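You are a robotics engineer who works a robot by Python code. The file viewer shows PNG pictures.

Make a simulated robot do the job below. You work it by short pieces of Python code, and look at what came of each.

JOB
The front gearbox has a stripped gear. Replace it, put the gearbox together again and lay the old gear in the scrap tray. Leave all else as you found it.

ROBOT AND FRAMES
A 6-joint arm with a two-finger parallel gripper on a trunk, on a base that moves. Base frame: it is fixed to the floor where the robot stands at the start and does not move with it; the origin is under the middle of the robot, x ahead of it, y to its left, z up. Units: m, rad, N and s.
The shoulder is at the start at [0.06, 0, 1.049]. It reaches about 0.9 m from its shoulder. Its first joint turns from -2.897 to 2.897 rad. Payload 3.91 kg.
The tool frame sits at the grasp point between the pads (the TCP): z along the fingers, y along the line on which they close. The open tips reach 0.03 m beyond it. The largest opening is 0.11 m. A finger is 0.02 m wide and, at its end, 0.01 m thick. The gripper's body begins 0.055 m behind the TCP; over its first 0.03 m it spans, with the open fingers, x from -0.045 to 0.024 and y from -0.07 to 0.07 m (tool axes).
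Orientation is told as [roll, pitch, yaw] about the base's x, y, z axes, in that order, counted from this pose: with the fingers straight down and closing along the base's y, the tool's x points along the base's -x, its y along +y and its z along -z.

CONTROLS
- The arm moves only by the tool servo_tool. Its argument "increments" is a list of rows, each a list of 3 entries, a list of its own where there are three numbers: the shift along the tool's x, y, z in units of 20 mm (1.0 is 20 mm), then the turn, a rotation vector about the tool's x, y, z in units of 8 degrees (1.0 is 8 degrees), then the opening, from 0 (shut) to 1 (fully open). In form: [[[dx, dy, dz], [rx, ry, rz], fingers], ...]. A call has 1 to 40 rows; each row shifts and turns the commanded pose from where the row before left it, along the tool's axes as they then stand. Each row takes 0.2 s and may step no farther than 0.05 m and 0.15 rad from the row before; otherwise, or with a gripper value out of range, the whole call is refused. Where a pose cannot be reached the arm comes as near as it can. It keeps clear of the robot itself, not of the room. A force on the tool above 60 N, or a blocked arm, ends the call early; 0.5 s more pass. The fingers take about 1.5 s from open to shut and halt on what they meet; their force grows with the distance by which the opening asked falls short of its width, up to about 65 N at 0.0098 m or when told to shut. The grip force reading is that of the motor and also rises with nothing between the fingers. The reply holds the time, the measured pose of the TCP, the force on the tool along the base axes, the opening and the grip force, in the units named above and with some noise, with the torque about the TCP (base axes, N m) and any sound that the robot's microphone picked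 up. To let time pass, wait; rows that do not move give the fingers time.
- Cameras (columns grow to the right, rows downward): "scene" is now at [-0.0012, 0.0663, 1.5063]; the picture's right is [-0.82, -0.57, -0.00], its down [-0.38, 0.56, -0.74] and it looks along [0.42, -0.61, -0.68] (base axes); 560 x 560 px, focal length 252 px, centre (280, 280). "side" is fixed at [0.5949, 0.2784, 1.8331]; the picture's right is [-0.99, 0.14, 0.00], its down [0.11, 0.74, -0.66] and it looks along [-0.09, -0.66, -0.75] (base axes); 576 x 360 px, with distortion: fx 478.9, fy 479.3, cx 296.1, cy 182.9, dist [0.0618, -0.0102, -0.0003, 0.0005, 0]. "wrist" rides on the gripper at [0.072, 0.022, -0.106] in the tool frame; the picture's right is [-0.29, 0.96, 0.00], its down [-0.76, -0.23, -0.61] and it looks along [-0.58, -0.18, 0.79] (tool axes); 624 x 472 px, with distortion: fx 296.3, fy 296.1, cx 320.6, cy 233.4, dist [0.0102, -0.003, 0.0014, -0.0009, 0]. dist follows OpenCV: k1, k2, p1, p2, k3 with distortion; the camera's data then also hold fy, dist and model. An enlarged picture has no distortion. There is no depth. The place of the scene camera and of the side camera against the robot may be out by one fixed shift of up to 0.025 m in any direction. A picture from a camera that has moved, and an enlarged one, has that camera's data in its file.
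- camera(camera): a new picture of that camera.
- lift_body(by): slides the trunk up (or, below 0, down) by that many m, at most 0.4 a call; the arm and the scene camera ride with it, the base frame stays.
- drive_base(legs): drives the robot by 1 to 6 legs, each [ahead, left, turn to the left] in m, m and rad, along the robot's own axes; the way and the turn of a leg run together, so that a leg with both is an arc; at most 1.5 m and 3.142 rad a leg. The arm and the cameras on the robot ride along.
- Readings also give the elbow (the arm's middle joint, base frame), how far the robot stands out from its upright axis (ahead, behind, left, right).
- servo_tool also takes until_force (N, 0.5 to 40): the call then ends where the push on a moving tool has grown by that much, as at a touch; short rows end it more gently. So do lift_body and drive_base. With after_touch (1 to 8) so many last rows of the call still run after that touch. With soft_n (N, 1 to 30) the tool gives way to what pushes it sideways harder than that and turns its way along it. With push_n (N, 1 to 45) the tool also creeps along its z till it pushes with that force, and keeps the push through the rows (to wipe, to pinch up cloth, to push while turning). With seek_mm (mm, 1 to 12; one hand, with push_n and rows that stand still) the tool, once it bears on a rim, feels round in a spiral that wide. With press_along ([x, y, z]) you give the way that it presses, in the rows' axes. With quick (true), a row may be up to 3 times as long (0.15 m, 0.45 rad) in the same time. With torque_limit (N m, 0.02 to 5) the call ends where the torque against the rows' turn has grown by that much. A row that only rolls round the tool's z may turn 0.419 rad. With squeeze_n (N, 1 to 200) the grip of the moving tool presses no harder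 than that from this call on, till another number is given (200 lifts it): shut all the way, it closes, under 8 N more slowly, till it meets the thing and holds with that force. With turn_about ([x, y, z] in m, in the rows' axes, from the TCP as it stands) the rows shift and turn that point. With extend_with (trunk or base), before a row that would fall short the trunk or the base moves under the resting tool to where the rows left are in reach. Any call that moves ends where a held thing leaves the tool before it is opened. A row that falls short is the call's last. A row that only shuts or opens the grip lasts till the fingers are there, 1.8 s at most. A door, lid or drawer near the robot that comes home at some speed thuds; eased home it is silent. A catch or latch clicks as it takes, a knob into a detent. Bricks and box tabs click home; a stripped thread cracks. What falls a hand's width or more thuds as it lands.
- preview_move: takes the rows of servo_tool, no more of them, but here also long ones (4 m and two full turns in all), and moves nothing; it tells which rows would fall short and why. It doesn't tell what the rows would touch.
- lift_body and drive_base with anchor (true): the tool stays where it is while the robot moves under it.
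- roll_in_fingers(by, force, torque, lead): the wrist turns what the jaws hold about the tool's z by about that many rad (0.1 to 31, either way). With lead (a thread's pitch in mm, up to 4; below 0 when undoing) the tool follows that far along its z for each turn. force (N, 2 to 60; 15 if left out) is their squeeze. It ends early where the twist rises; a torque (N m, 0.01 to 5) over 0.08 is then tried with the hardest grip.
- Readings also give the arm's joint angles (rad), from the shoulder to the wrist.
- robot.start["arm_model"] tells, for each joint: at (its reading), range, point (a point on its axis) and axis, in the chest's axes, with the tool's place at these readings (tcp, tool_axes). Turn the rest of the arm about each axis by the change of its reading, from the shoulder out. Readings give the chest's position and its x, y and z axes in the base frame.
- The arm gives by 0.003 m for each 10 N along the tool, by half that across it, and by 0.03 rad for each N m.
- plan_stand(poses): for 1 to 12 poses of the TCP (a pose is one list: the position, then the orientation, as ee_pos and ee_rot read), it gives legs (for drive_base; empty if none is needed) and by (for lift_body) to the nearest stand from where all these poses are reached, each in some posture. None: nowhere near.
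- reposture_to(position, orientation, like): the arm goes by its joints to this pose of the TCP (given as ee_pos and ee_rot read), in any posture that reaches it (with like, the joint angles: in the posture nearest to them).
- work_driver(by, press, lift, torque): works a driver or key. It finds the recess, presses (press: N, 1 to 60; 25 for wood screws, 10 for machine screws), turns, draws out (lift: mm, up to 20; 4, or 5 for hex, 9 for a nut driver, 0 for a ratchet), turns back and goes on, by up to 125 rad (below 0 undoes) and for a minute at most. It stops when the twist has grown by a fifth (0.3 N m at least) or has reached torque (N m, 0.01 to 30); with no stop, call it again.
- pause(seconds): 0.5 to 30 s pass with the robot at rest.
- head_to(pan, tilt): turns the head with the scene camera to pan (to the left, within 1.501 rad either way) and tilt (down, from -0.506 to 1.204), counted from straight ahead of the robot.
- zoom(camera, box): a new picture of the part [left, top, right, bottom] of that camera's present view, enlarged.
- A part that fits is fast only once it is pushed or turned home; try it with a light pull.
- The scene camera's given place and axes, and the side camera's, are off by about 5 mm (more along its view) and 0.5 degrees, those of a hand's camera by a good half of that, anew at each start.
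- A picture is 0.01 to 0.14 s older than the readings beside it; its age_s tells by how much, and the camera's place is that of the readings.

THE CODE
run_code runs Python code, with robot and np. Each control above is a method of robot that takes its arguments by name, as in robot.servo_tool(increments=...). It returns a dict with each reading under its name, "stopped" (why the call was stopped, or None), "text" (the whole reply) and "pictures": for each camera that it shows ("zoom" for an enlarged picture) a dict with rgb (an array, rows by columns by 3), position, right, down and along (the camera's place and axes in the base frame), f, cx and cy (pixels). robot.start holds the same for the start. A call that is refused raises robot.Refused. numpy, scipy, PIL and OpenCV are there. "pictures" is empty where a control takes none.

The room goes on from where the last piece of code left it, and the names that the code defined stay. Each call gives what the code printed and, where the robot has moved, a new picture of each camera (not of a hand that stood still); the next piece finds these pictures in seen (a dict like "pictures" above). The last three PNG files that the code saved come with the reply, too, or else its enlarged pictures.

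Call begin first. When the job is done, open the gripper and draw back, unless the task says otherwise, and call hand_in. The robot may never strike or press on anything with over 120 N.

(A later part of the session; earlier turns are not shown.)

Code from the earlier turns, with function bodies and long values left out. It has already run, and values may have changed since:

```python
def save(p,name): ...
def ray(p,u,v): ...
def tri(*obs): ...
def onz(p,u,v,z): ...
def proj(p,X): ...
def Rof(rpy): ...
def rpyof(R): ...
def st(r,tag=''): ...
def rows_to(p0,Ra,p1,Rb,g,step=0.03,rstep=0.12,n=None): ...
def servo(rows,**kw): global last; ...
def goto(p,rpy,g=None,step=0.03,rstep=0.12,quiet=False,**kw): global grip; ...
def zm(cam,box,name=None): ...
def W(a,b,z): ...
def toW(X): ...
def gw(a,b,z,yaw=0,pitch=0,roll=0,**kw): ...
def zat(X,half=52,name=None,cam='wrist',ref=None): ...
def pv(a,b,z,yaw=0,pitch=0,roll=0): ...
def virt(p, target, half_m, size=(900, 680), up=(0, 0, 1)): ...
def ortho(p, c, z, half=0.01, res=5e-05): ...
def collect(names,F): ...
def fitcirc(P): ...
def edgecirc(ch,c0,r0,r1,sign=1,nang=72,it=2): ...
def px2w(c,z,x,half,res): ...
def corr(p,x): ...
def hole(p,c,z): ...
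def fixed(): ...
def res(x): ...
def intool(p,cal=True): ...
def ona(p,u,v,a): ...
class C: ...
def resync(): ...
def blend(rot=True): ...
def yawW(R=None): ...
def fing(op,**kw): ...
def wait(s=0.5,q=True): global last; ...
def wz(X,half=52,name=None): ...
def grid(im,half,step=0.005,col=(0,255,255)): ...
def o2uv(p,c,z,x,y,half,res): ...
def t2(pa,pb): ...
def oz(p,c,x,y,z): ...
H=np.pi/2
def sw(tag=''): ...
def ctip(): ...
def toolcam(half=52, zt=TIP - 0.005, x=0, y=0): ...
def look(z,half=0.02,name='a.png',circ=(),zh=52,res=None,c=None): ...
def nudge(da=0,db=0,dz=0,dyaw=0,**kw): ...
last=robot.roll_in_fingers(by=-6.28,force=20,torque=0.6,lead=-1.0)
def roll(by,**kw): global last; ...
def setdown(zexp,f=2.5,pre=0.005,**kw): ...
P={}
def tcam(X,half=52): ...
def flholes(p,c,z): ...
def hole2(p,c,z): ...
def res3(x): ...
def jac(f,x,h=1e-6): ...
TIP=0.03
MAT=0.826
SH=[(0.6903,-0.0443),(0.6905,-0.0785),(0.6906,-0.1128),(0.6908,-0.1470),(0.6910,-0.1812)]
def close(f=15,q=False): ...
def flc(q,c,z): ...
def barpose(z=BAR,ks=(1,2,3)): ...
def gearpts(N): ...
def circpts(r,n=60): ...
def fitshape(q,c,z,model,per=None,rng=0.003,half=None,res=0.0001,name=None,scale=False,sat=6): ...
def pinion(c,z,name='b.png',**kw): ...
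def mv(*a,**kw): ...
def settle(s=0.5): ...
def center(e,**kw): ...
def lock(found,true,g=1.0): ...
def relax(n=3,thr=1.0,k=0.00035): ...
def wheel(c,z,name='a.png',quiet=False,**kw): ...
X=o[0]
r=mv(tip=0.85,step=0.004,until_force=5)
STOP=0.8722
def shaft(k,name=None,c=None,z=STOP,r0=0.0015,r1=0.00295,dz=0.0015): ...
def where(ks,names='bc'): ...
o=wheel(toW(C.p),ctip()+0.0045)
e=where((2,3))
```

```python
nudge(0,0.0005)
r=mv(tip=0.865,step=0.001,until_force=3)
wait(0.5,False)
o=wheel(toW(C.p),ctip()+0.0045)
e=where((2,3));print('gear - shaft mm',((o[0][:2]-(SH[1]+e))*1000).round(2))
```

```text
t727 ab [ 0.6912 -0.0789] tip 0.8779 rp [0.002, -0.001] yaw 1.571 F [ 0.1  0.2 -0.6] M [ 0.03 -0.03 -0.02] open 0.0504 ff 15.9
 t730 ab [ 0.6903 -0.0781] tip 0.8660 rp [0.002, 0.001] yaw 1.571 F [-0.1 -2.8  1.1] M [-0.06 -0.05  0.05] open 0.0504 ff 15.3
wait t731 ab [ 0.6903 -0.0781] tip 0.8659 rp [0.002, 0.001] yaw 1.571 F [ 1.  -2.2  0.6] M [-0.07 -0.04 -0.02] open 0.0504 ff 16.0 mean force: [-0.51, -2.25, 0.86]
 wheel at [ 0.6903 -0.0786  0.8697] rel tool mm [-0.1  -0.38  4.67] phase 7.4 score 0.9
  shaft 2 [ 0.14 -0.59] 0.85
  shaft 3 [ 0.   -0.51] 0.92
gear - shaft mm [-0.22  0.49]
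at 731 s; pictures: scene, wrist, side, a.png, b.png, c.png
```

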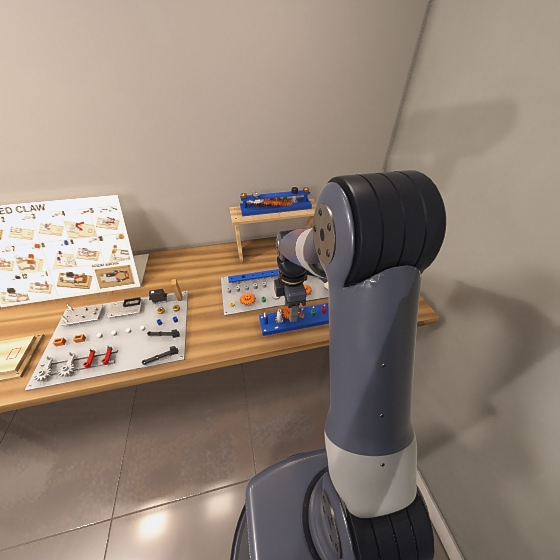

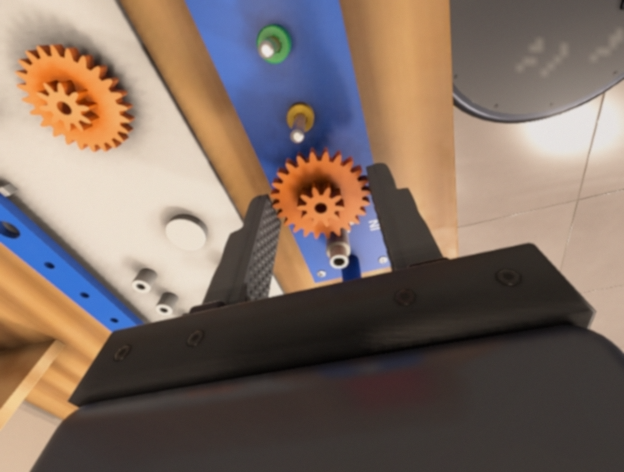

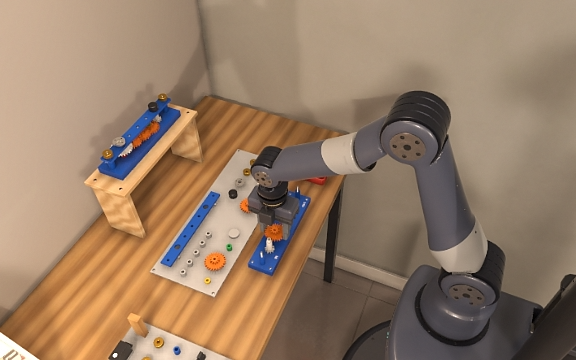

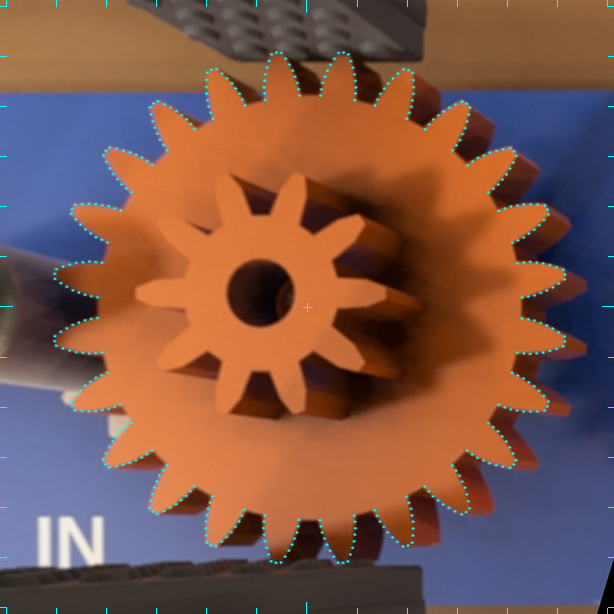

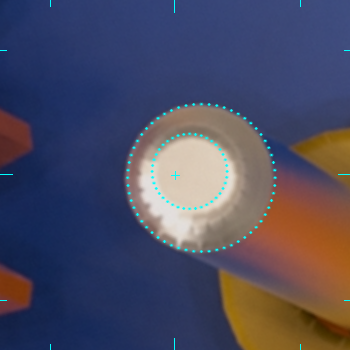

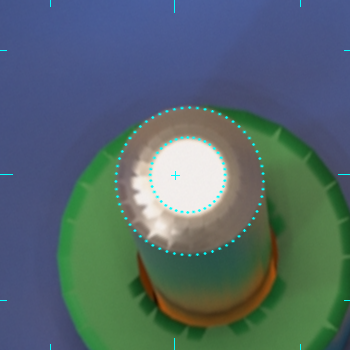

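```python
relax()
r=mv(tip=0.850,step=0.002,until_force=4);relax()
r=mv(tip=0.836,step=0.001,until_force=4);wait(0.5,False)
o=wheel(toW(C.p),ctip()+0.0045)
s_=zat(W(0.69,-0.06,0.85),30,'b.png',cam='scene')
```

```text
relax F [-0.6  1.3 -0.6]
 t736 ab [ 0.6898 -0.0789] tip 0.8503 rp [0.002, -0.001] yaw 1.571 F [-0.7  1.2  0.2] M [0.03 0.07 0.  ] open 0.0504 ff 15.8
 relax F [-0.  -0.1 -0. ]
 t741 ab [ 0.6903 -0.0797] tip 0.8394 rp [0.002, -0.001] yaw 1.571 F [-0.4 -0.6  1.3] M [ 0.03 -0.03  0.  ] open 0.0504 ff 16.0 stopped in row 14: touch
wait t741 ab [ 0.6904 -0.0798] tip 0.8394 rp [0.002, -0.001] yaw 1.571 F [-0.3 -0.7  1.1] M [ 0.04 -0.    0.02] open 0.0504 ff 15.4 mean force: [0.09, 0.22, 0.59]
 wheel at [ 0.6901 -0.0803  0.8445] rel tool mm [-0.22 -0.59  5.12] phase 7.4 score 0.88
at 741 s; pictures: scene, wrist, side, a.png, b.png
```

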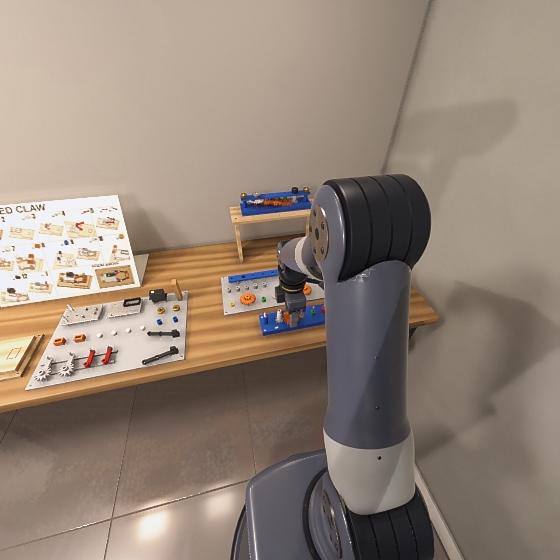

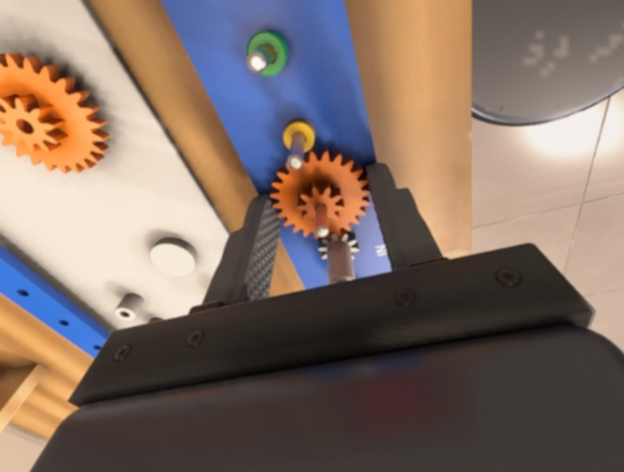

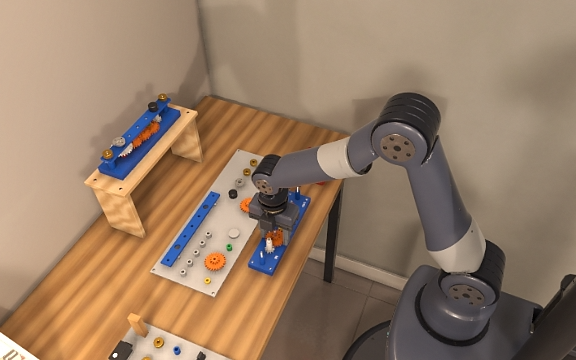

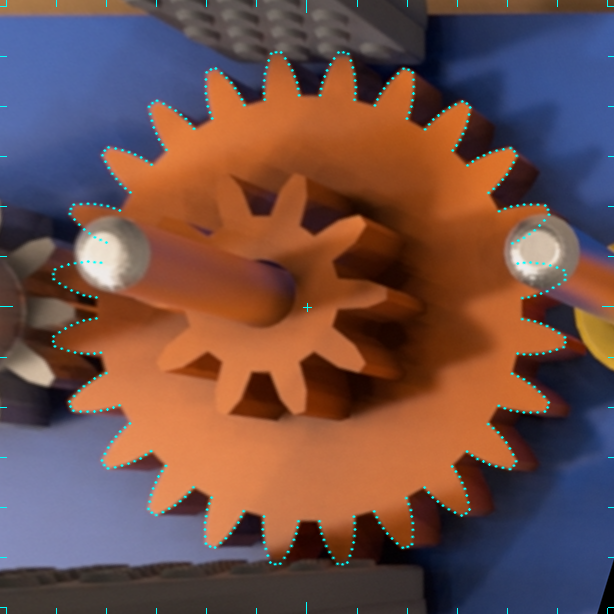

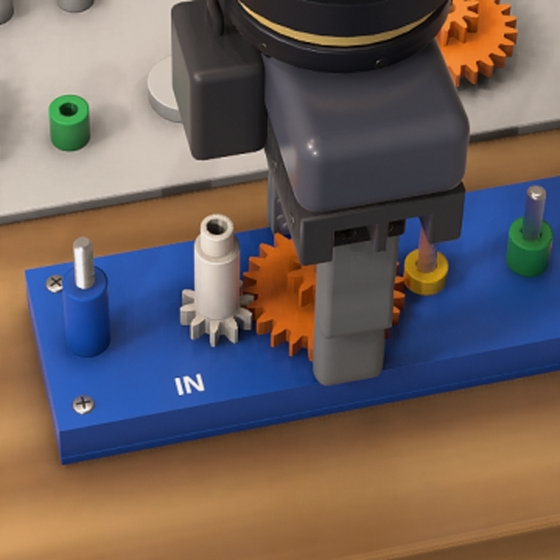

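```python
fing(0.06)
mv(tip=0.86,step=0.005);wait()
o=wheel(SH[1],0.8447,name=None)
mv(tip=0.90);settle()
def ring(c,z,r0=0.0032,r1=0.0069,name='a.png',rng=0.003):
    q=tcam((c[0],c[1],z));a_,b_=circpts(r0,40),circpts(r1,60)
    o=fitshape(q,c,z,(np.r_[a_[0],b_[0]],np.r_[a_[1],b_[1]]),None,rng=rng,half=r1+0.006,res=0.00005,name=name,sat=3)
    print(' ring at',o[0],'rel tool mm',((o[0]-toW(C.p)[:2])*1000).round(2),'score',o[2]);return o[0]
mv(*P['green'],0.90,H,op=0.026);settle();mv(tip=0.848);settle()
X=ring(P['green'],MAT+0.0143,name='b.png')
center(X,dz=0.8305-ctip(),step=0.003,until_force=4);wait()
X=ring(toW(C.p),MAT+0.0143)
```

```text
fing t742 ab [ 0.6898 -0.0795] tip 0.8391 rp [-0.006, 0.002] yaw 1.572 F [ 0.2 -0.3 -0.1] M [-0.07  0.02  0.05] open 0.0605 ff 0.0 mean force: [-0.11, 0.09, 0.01]
 t744 ab [ 0.6904 -0.0776] tip 0.8594 rp [-0.006, 0.002] yaw 1.572 F [0.2 0.7 0.3] M [0.01 0.01 0.02] open 0.0605 ff 0.1
 wheel at [ 0.6898 -0.0812  0.8448] rel tool mm [ -0.48  -1.42 -15.22] phase 7.4 score 0.93
 t746 ab [ 0.6908 -0.078 ] tip 0.9018 rp [-0.006, 0.002] yaw 1.572 F [-0.2  0.8 -0.7] M [-0.02  0.01  0.02] open 0.0605 ff 0.0
 t748 ab [ 0.7847 -0.0124] tip 0.8984 rp [0.0, 0.0] yaw 1.570 F [-0.8 -0.   0.6] M [-0.01 -0.02  0.03] open 0.0363 ff 0.1
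 t750 ab [ 0.7834 -0.0148] tip 0.8484 rp [-0.001, -0.002] yaw 1.570 F [-0.2 -0.4  0. ] M [0.01 0.02 0.  ] open 0.0255 ff 0.1
 ring at [ 0.7866 -0.0136] rel tool mm [1.3  0.01] score 0.81
 t752 ab [ 0.7869 -0.0143] tip 0.8292 rp [-0.001, -0.002] yaw 1.570 F [0.1 0.5 0.3] M [-0.03  0.01  0.02] open 0.0255 ff 0.1
 ring at [ 0.7856 -0.0131] rel tool mm [-0.93  0.47] score 0.81
at 753 s; pictures: scene, wrist, side, b.png, a.png
```

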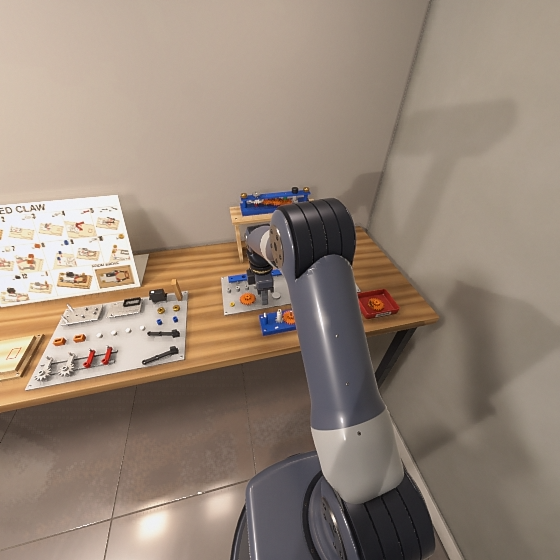

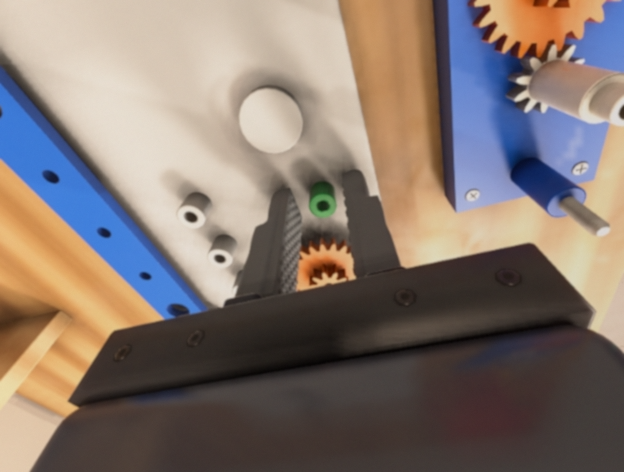

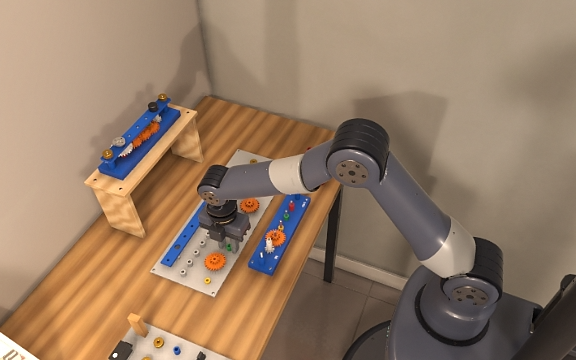

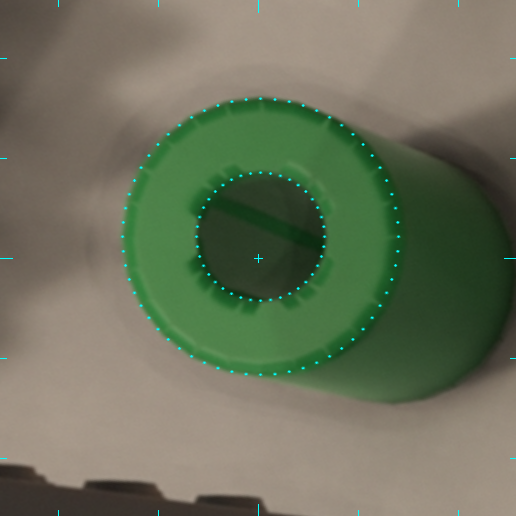

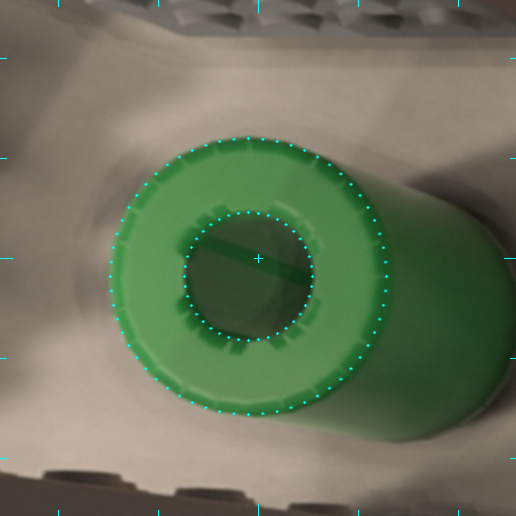

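```python
nudge(-0.0005,0)
close(12);assert 0.012<last['opening']<0.016
h0=last['ee_pos'][2]-TIP-MAT;print('below tips',h0)
r=mv(tip=0.85,step=0.004,until_force=5);assert not r['stopped']
mv(tip=0.90);settle()
mv(*SH[1],0.90,H);settle();mv(tip=0.880,step=0.004,until_force=3);wait()
X=ring(toW(C.p),ctip()+0.0105)
e=where((2,3));d=X-(SH[1]+e);print('ring - shaft mm',(d*1000).round(2))
```

```text
t753 ab [ 0.7866 -0.0138] tip 0.8310 rp [-0.001, -0.002] yaw 1.570 F [-0.  -0.4  0.1] M [0.   0.   0.01] open 0.0255 ff 0.0
wait t756 ab [ 0.7865 -0.0136] tip 0.8310 rp [-0.001, 0.002] yaw 1.569 F [ 0.9 -0.2  1. ] M [ 0.    0.   -0.01] open 0.0134 ff 10.6 mean force: [0.09, -0.24, 0.87]
below tips 0.0050000000000000044
 t757 ab [ 0.7855 -0.0139] tip 0.8488 rp [-0.003, 0.002] yaw 1.569 F [ 0.8 -0.2  0.4] M [-0.02 -0.01  0.04] open 0.0134 ff 9.8
 t758 ab [ 0.7836 -0.0139] tip 0.8976 rp [-0.003, 0.002] yaw 1.569 F [ 0.   0.4 -0.7] M [ 0.04 -0.02  0.  ] open 0.0134 ff 10.7
 t759 ab [ 0.6913 -0.0792] tip 0.9003 rp [-0.004, 0.001] yaw 1.570 F [-0.3 -0.3  0.5] M [-0.04  0.03  0.02] open 0.0134 ff 10.3
 t762 ab [ 0.6904 -0.0767] tip 0.8801 rp [0.001, 0.001] yaw 1.570 F [0.5 0.1 0.5] M [-0.01  0.03  0.  ] open 0.0134 ff 10.9
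 ring at [ 0.6904 -0.0795] rel tool mm [-0.24 -1.  ] score 0.74
  shaft 2 [ 0.16 -0.62] 0.92
  shaft 3 [ 0.16 -0.66] 0.93
ring - shaft mm [-0.24 -0.41]
at 762 s; pictures: scene, wrist, side, a.png, b.png, c.png
```

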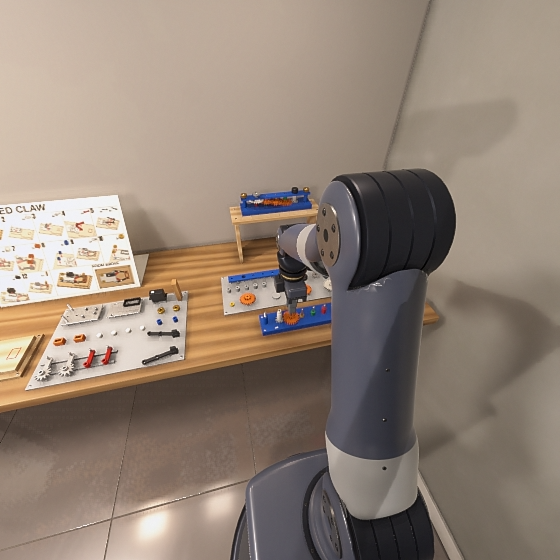

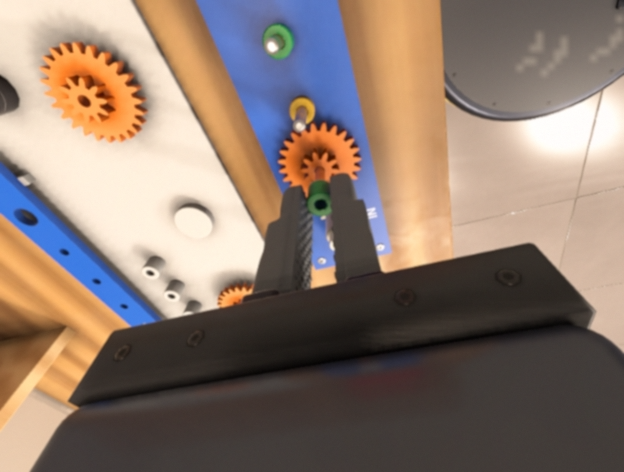

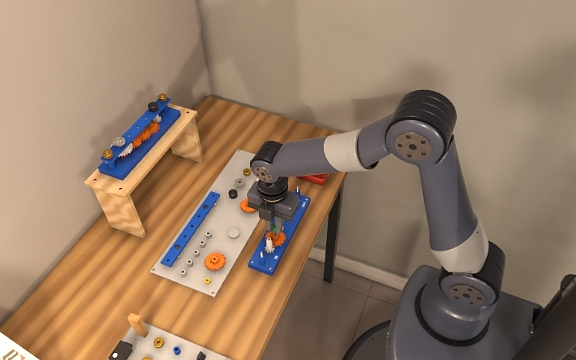

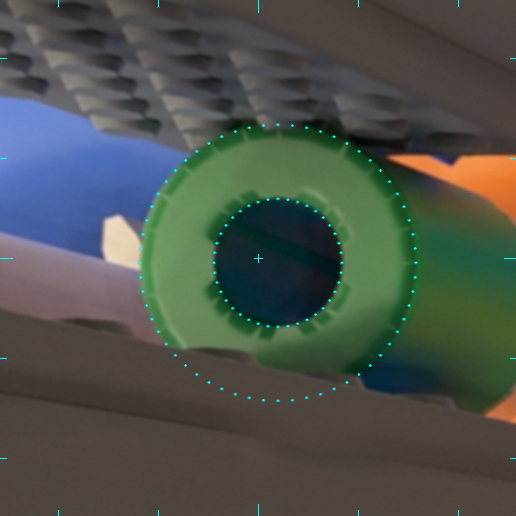

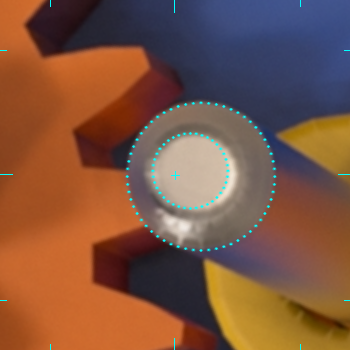

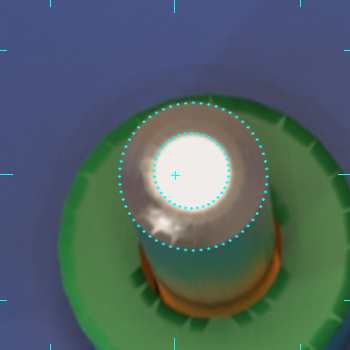

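```python
r=mv(tip=0.869,step=0.001,until_force=3);assert not r['stopped']
relax()
r=mv(tip=0.853,step=0.001,until_force=3.5);wait(0.5,False)
X=ring(toW(C.p),ctip()+0.0095)
```

```text
t765 ab [ 0.6908 -0.0791] tip 0.8702 rp [0.001, 0.001] yaw 1.570 F [ 0.2 -0.1  0.6] M [ 0.01 -0.    0.03] open 0.0134 ff 10.9
 relax F [-0.4  0.4  0. ]
 t769 ab [ 0.6908 -0.0786] tip 0.8561 rp [0.001, 0.001] yaw 1.570 F [-1.8 -1.5  1.9] M [-0.01  0.06  0.01] open 0.0134 ff 10.6 stopped in row 17: touch
wait t770 ab [ 0.6909 -0.0786] tip 0.8561 rp [0.001, 0.001] yaw 1.570 F [-2.  -1.9  2. ] M [-0.01  0.05 -0.03] open 0.0134 ff 10.4 mean force: [-2.0, 0.7, 1.82]
 ring at [ 0.6907 -0.0791] rel tool mm [-0.09 -0.47] score 0.57
at 770 s; pictures: scene, wrist, side, a.png
```

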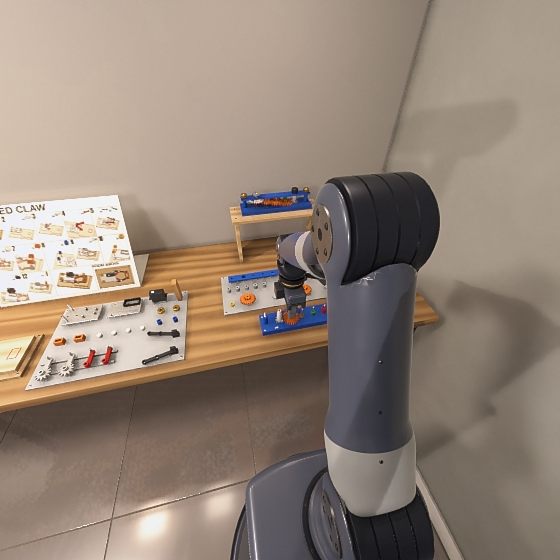

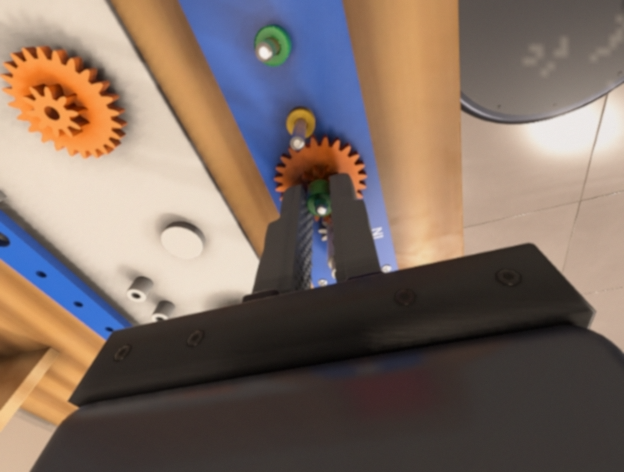

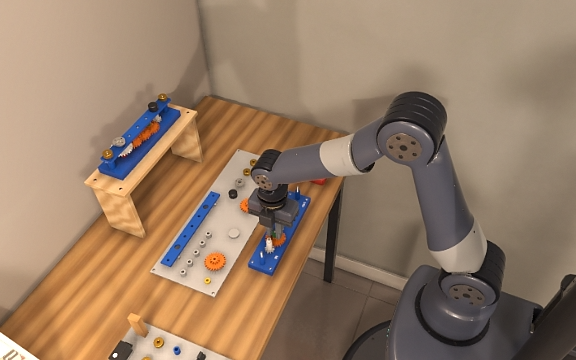

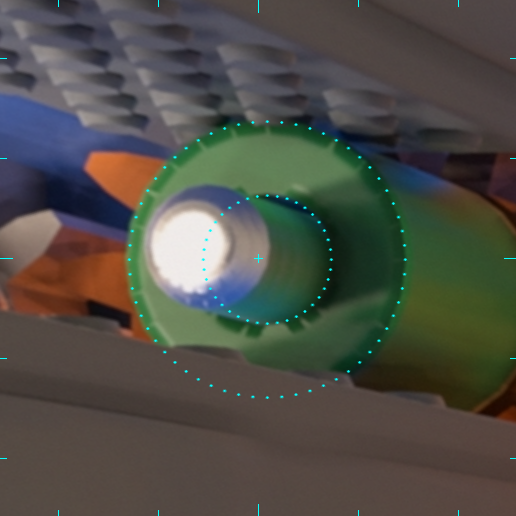

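```python
fing(0.028)
mv(tip=0.878,step=0.005);mv(op=0.062,hold=3);wait()
o=wheel(SH[1],0.8447,name=None);ph=pinion(o[0],o[0][2]+0.008,name='b.png')
mv(tip=0.90);settle()
def fetch(key,ztop,rel=0.006):
    mv(*P[key],0.90,H,op=0.062);settle();mv(tip=0.85);settle()
    o=wheel(P[key],ztop,name=None,rng=0.004)
    dy=np.radians(o[1]-7.5)
    center(o[0],dz=ztop-rel-ctip(),dyaw=H+dy-yawW(),step=0.003,until_force=4);wait()
    o=wheel(toW(C.p),ztop,name=None)
    close(18);assert 0.049<last['opening']<0.052
    r=mv(tip=0.85,step=0.004,until_force=5);assert not r['stopped']
    mv(tip=0.90);settle()
    return wheel(toW(C.p),ctip()+rel)
o=fetch('g2',0.8395);pinion(o[0],o[0][2]+0.008,name=None)
```

```text
fing t771 ab [ 0.6911 -0.0788] tip 0.8559 rp [0.0, -0.008] yaw 1.570 F [ 0.5 -0.7 -0.7] M [-0.01  0.   -0.02] open 0.0281 ff 0.0 mean force: [-0.29, -0.04, 0.56]
 t772 ab [ 0.689  -0.0777] tip 0.8773 rp [-0.001, -0.004] yaw 1.571 F [-0.1  0.   0.2] M [-0.02  0.03 -0.01] open 0.0281 ff 0.1
 t773 ab [ 0.6907 -0.0782] tip 0.8774 rp [-0.001, -0.004] yaw 1.571 F [ 0.3  0.2 -0.7] M [ 0.02 -0.01  0.  ] open 0.0624 ff 0.0 mean force: [-0.27, 0.26, -0.07]
 wheel at [ 0.6903 -0.08    0.846 ] rel tool mm [ -0.5   -1.41 -32.04] phase 7.5 score 0.91
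 pinion at [ 0.6903 -0.0799] rel tool mm [-0.52 -1.3 ] phase 17.9 score 0.51 scale 0.0000
 t774 ab [ 0.6903 -0.0783] tip 0.9007 rp [-0.001, -0.004] yaw 1.571 F [-0.5  0.5 -0.6] M [-0.    0.04  0.  ] open 0.0624 ff 0.0
 t777 ab [0.7958 0.0354] tip 0.8985 rp [-0.004, 0.0] yaw 1.570 F [ 0.5 -0.8  0.2] M [0.01 0.02 0.02] open 0.0624 ff 0.0
 t778 ab [0.7954 0.0341] tip 0.8504 rp [-0.002, 0.0] yaw 1.570 F [-0.1  0.4 -0.1] M [-0.01 -0.03  0.01] open 0.0624 ff 0.1
 wheel at [0.7979 0.0364 0.8392] rel tool mm [  2.21   1.44 -11.02] phase 7.6 score 0.88
 t780 ab [0.7978 0.0375] tip 0.8344 rp [-0.004, 0.0] yaw 1.570 F [ 0.6 -0.2 -0.9] M [ 0.03 -0.03  0.  ] open 0.0624 ff 0.0
 wheel at [0.7969 0.0351 0.8386] rel tool mm [-1.   -1.34  5.07] phase 7.7 score 0.89
wait t783 ab [0.7975 0.038 ] tip 0.8337 rp [0.0, 0.001] yaw 1.570 F [-0.5  0.6 -0.4] M [0.01 0.01 0.  ] open 0.0502 ff 15.4 mean force: [-0.15, 0.23, -0.6]
 t785 ab [0.7988 0.0358] tip 0.8515 rp [0.0, 0.001] yaw 1.570 F [0.7 0.2 0.1] M [-0.03 -0.01  0.01] open 0.0502 ff 15.7
 t786 ab [0.7976 0.0353] tip 0.9006 rp [0.0, 0.001] yaw 1.570 F [ 0.3 -0.2  0.4] M [-0.02 -0.03  0.01] open 0.0502 ff 15.6
 wheel at [0.7978 0.0354 0.9049] rel tool mm [-0.12 -0.83  4.62] phase 7.7 score 0.85
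 pinion at [0.7979 0.0355] rel tool mm [-0.11 -0.76] phase 18.2 score 0.66 scale 0.0000
at 786 s; pictures: scene, wrist, side, b.png, a.png
```

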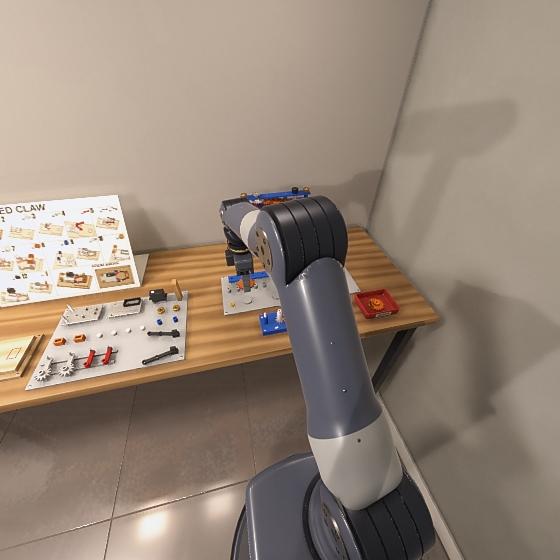

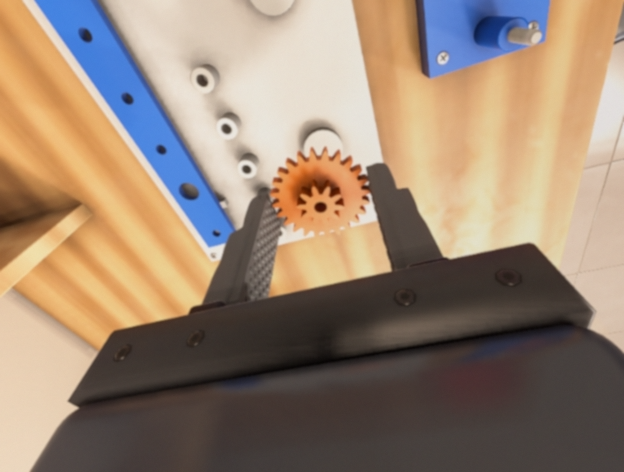

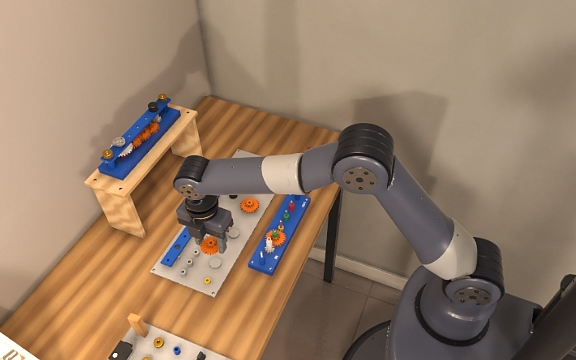

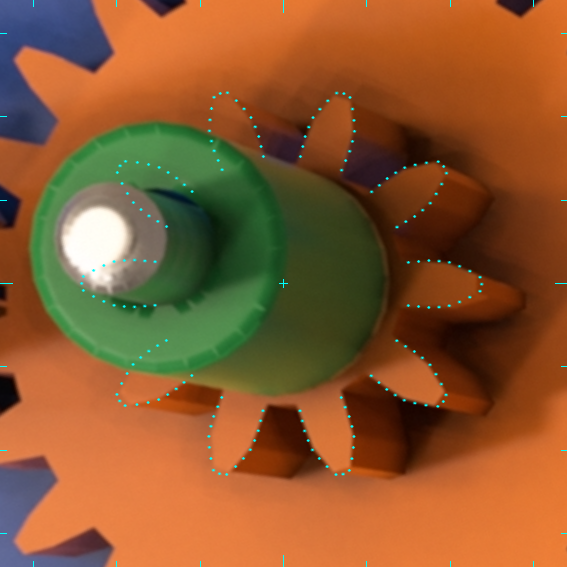

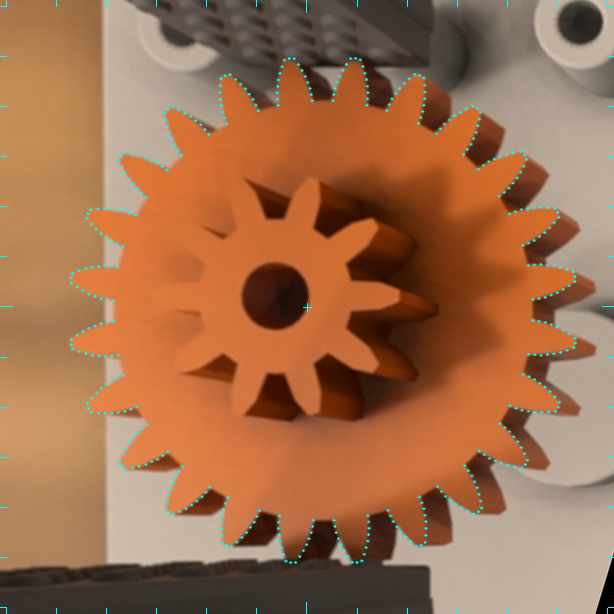

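```python
def hover(k,ks,rel,tip=0.877,tol=0.0006):
    mv(SH[k][0]+0.0001,SH[k][1]+0.0005,0.90,H+0.003);settle();mv(tip=tip,step=0.004,until_force=3);wait()
    for i in range(4):
        o=wheel(toW(C.p),ctip()+rel);e=where(ks);d=o[0][:2]-(SH[k]+e);print('gear - shaft mm',(d*1000).round(2))
        if np.linalg.norm(d)<tol: break
        nudge(-0.7*d[0],-0.7*d[1]);wait()
    return d
d=hover(2,(3,4),0.0047)
if np.linalg.norm(d)<0.001:
    r=mv(tip=0.866,step=0.001,until_force=3);wait(0.5,False)
```

```text
t788 ab [ 0.6895 -0.1113] tip 0.8999 rp [-0.002, 0.001] yaw 1.570 F [ 0.3  0.5 -0.3] M [ 0.01 -0.01  0.04] open 0.0502 ff 14.7
 t790 ab [ 0.6902 -0.113 ] tip 0.8780 rp [0.0, 0.001] yaw 1.570 F [ 0.2 -0.3  0.3] M [0.04 0.01 0.01] open 0.0502 ff 14.9
 wheel at [ 0.6904 -0.113   0.8818] rel tool mm [-0.12 -0.9   4.79] phase 7.7 score 0.8
  shaft 3 [ 0.59 -0.28] 0.94
  shaft 4 [ 0.64 -0.11] 0.92
gear - shaft mm [-0.82 -0.02]
 t791 ab [ 0.6908 -0.1114] tip 0.8759 rp [0.0, 0.001] yaw 1.570 F [-0.4  0.3 -0.5] M [-0.03 -0.02 -0.02] open 0.0502 ff 15.6
 wheel at [ 0.691  -0.113   0.8817] rel tool mm [-0.12 -0.88  4.74] phase 7.8 score 0.81
  shaft 3 [ 0.54 -0.41] 0.92
  shaft 4 [ 0.63 -0.39] 0.94
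gear - shaft mm [-0.21  0.22]
 t795 ab [ 0.6907 -0.1117] tip 0.8665 rp [0.001, 0.003] yaw 1.570 F [-0.8 -0.7 -0.1] M [-0.04  0.05  0.02] open 0.0502 ff 15.1
wait t795 ab [ 0.6908 -0.1116] tip 0.8664 rp [0.001, 0.003] yaw 1.570 F [-2.3 -1.8  1.6] M [-0.01  0.04  0.01] open 0.0502 ff 15.6 mean force: [-1.91, -0.44, 0.58]
at 795 s; pictures: scene, wrist, side, a.png, b.png, c.png
```

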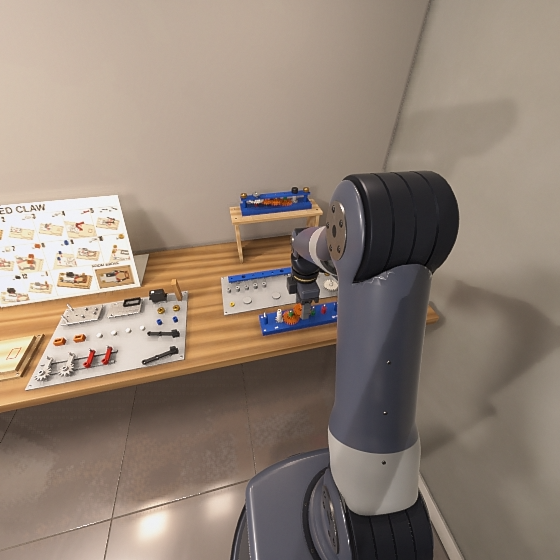

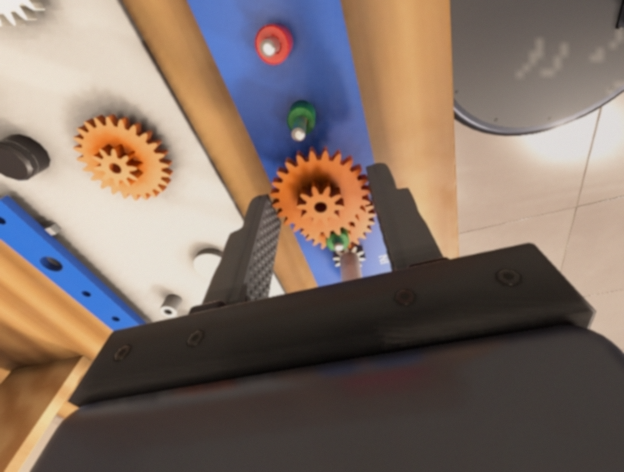

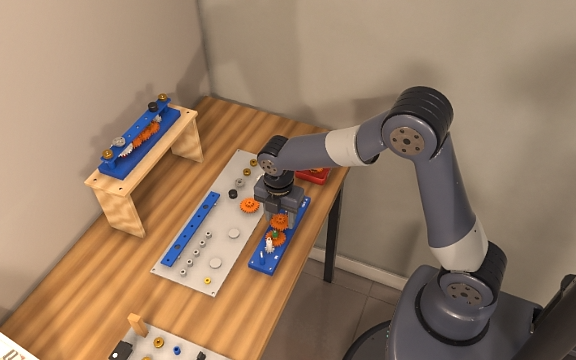

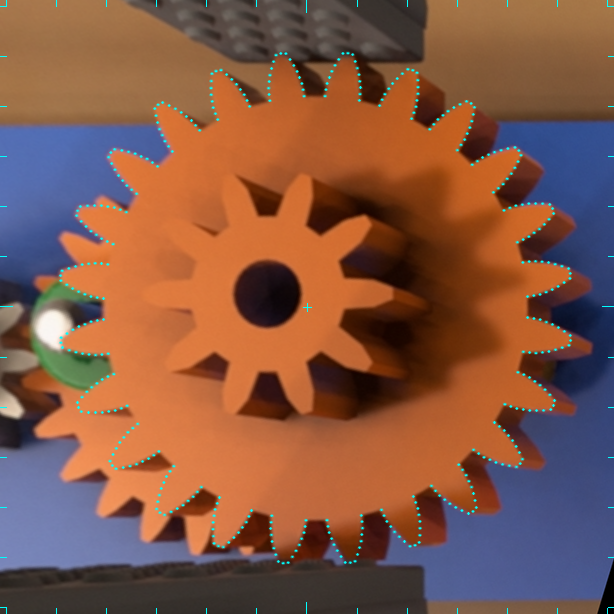

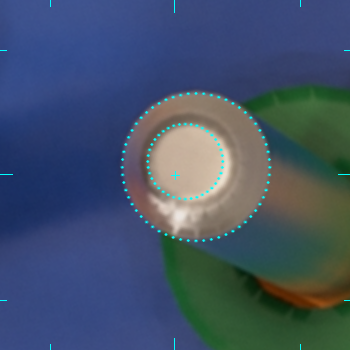

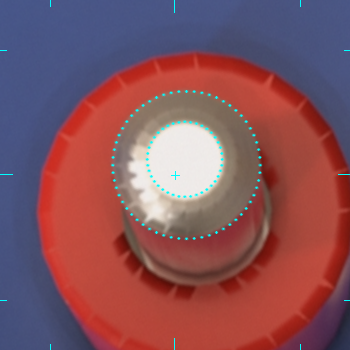

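```python
relax()
r=mv(tip=0.857,step=0.002,until_force=4);relax()
r=mv(tip=0.842,step=0.001,until_force=4);wait(0.5,False)
o=wheel(toW(C.p),ctip()+0.0047)
if o[0][2]<0.853:
    fing(0.06);mv(tip=0.878,step=0.005);wait()
    o=wheel(SH[2],0.8515);pinion(o[0],o[0][2]+0.008,name=None)
    mv(tip=0.90);settle()
    mv(*P['yellow'],0.90,H,op=0.026);settle();mv(tip=0.845);settle()
    X=ring(P['yellow'],MAT+0.0073,name='b.png')
    center(X,dz=0.8285-ctip(),step=0.002,until_force=3);wait()
    X=ring(toW(C.p),MAT+0.0073,name='c.png')
```

```text
relax F [-1.7 -1.4 -0.1]
 t800 ab [ 0.6903 -0.1126] tip 0.8572 rp [0.0, 0.001] yaw 1.570 F [ 0.9 -1.2 -0.6] M [-0.01  0.    0.  ] open 0.0502 ff 15.4
 relax F [-0.2 -0.6 -0.2]
 t804 ab [ 0.6914 -0.1119] tip 0.8465 rp [0.0, 0.001] yaw 1.570 F [ 0.2 -0.2 -0.9] M [ 0.02  0.02 -0.04] open 0.0502 ff 15.1 stopped in row 15: touch
wait t804 ab [ 0.6914 -0.1119] tip 0.8465 rp [0.0, 0.001] yaw 1.570 F [ 0.3 -0.4 -1.1] M [-0.03  0.01  0.  ] open 0.0502 ff 15.4 mean force: [-0.34, 0.14, -0.42]
 wheel at [ 0.6913 -0.1129  0.8514] rel tool mm [-0.16 -0.98  4.88] phase 7.6 score 0.87
fing t805 ab [ 0.691  -0.1116] tip 0.8468 rp [0.0, 0.001] yaw 1.570 F [-0.6  0.   0.5] M [ 0.01 -0.01  0.01] open 0.0606 ff 0.0 mean force: [0.07, -0.02, -0.08]
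 t807 ab [ 0.6916 -0.1129] tip 0.8781 rp [0.0, 0.001] yaw 1.570 F [ 0.5 -0.1 -0.3] M [0.05 0.03 0.03] open 0.0606 ff 0.2
 wheel at [ 0.6908 -0.1126  0.8515] rel tool mm [ -0.65  -0.64 -26.49] phase 7.6 score 0.91
 pinion at [ 0.6907 -0.1126] rel tool mm [-0.71 -0.62] phase 18.1 score 0.71 scale 0.0000
 t808 ab [ 0.6915 -0.113 ] tip 0.8987 rp [0.0, 0.001] yaw 1.570 F [-0.2  0.2  0.5] M [-0.04  0.    0.01] open 0.0606 ff 0.2
 t812 ab [0.7887 0.0851] tip 0.8997 rp [0.0, -0.001] yaw 1.576 F [ 0.4  0.1 -0.1] M [ 0.   -0.02 -0.01] open 0.0258 ff 0.0
 t813 ab [0.7888 0.0864] tip 0.8457 rp [0.0, -0.001] yaw 1.576 F [-0.5  0.2 -0.2] M [-0.01  0.01  0.  ] open 0.0258 ff 0.0
 ring at [0.7894 0.0862] rel tool mm [ 0.57 -0.5 ] score 0.96
 t816 ab [0.7896 0.0875] tip 0.8297 rp [-0.001, -0.002] yaw 1.575 F [-0.  -0.1  0.3] M [ 0.01 -0.   -0.01] open 0.0258 ff 0.0
 ring at [0.7902 0.0853] rel tool mm [ 0.8  -0.95] score 0.94
at 816 s; pictures: scene, wrist, side, a.png, b.png, c.png
```

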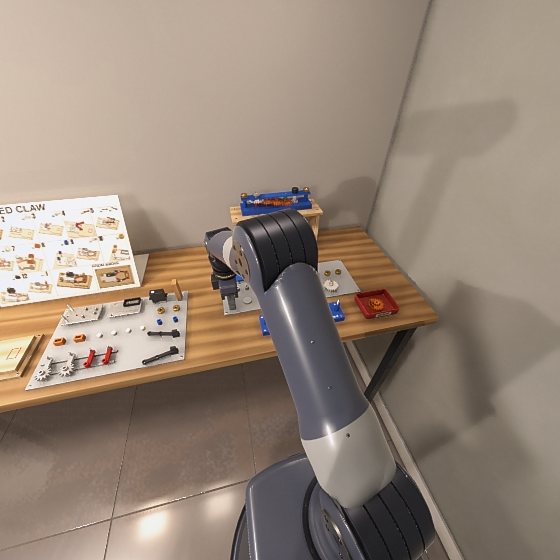

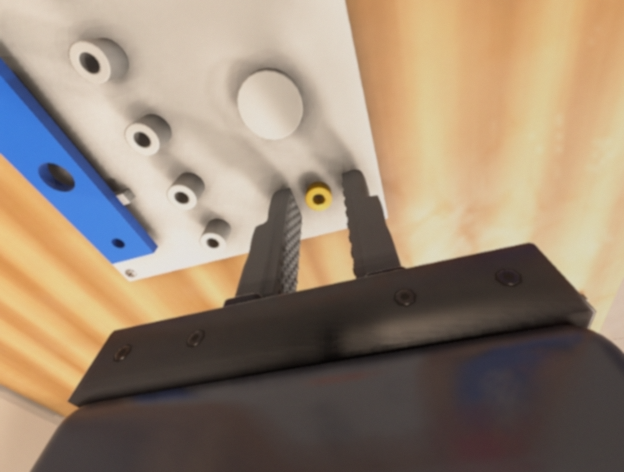

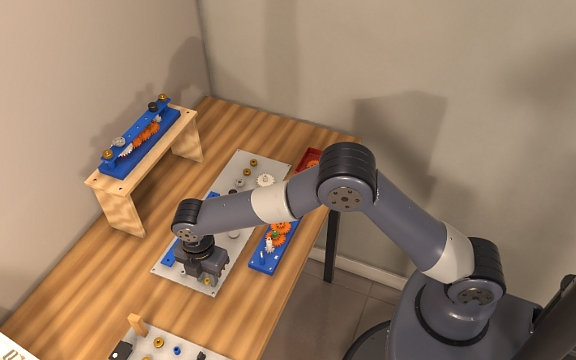

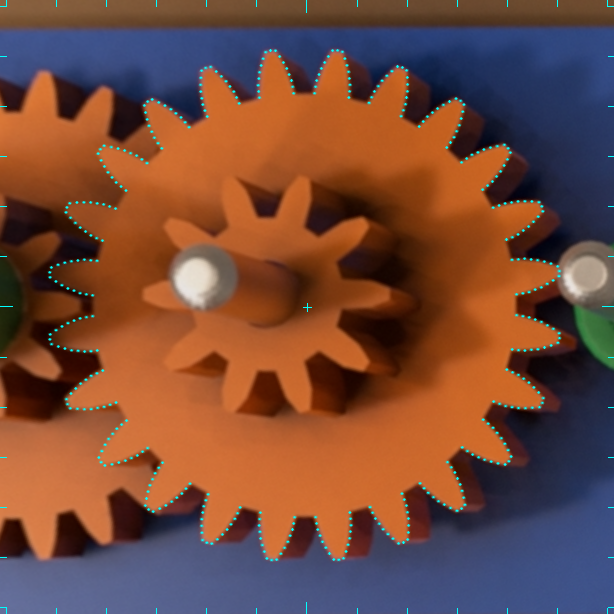

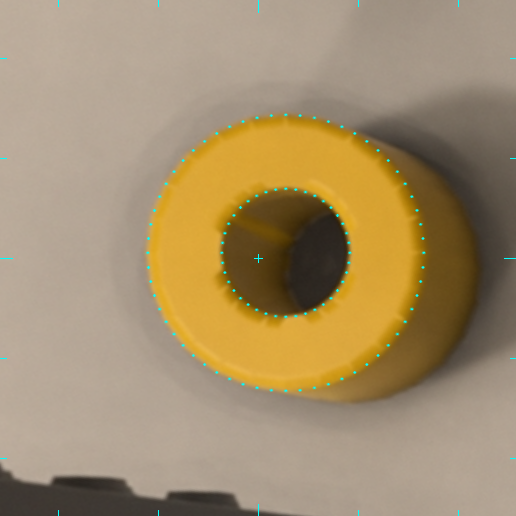

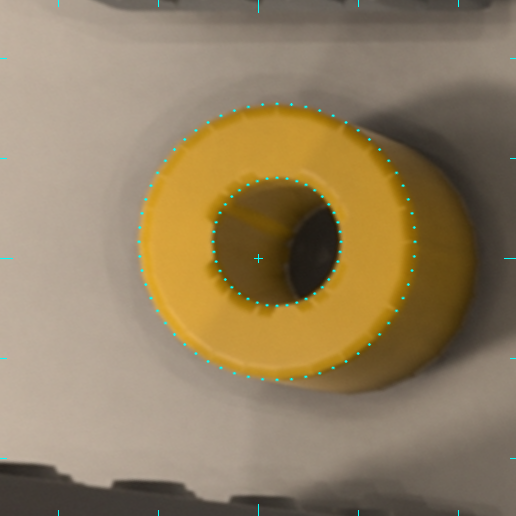

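```python
nudge(0.0005,-0.0004,-0.0006,until_force=3)
close(12);assert 0.012<last['opening']<0.016
h0=last['ee_pos'][2]-TIP-MAT;print('below tips',h0)
r=mv(tip=0.85,step=0.004,until_force=5);assert not r['stopped']
mv(tip=0.90);settle()
mv(*SH[2],0.90,H);settle();mv(tip=0.878,step=0.004,until_force=3);wait()
X=ring(toW(C.p),ctip()+0.005)
e=where((3,4));d=X-(SH[2]+e);print('ring - shaft mm',(d*1000).round(2))
```

```text
t817 ab [0.7891 0.0855] tip 0.8283 rp [-0.001, -0.003] yaw 1.576 F [0.2 0.1 0.2] M [-0.01 -0.01 -0.03] open 0.0258 ff 0.0
wait t819 ab [0.789 0.086] tip 0.8286 rp [0.002, 0.001] yaw 1.578 F [ 0.1 -0.7 -0.7] M [-0.03 -0.02  0.01] open 0.0127 ff 14.5 mean force: [-0.46, 0.4, 0.14]
below tips 0.0026000000000000467
 t821 ab [0.7871 0.0856] tip 0.8509 rp [0.002, 0.001] yaw 1.578 F [-0.2  0.6 -0.5] M [-0.01  0.02  0.01] open 0.0127 ff 14.5
 t822 ab [0.7888 0.0866] tip 0.9018 rp [0.0, 0.001] yaw 1.578 F [ 0.3 -0.1  0.4] M [ 0.01 -0.03 -0.03] open 0.0127 ff 14.5
 t824 ab [ 0.6891 -0.1133] tip 0.9004 rp [0.001, -0.004] yaw 1.567 F [ 0.1  0.4 -0.1] M [-0.03  0.03  0.01] open 0.0127 ff 13.7
 t826 ab [ 0.6887 -0.1136] tip 0.8774 rp [0.003, -0.002] yaw 1.567 F [ 0.1 -0.3 -0.1] M [-0.01  0.03 -0.01] open 0.0127 ff 14.3
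 ring at [ 0.6902 -0.1128] rel tool mm [-0.22  0.05] score 0.74
  shaft 3 [ 1.73 -0.01] 0.93
  shaft 4 [ 1.83 -0.16] 0.95
ring - shaft mm [-2.23  0.08]
at 827 s; pictures: scene, wrist, side, a.png, b.png, c.png
```

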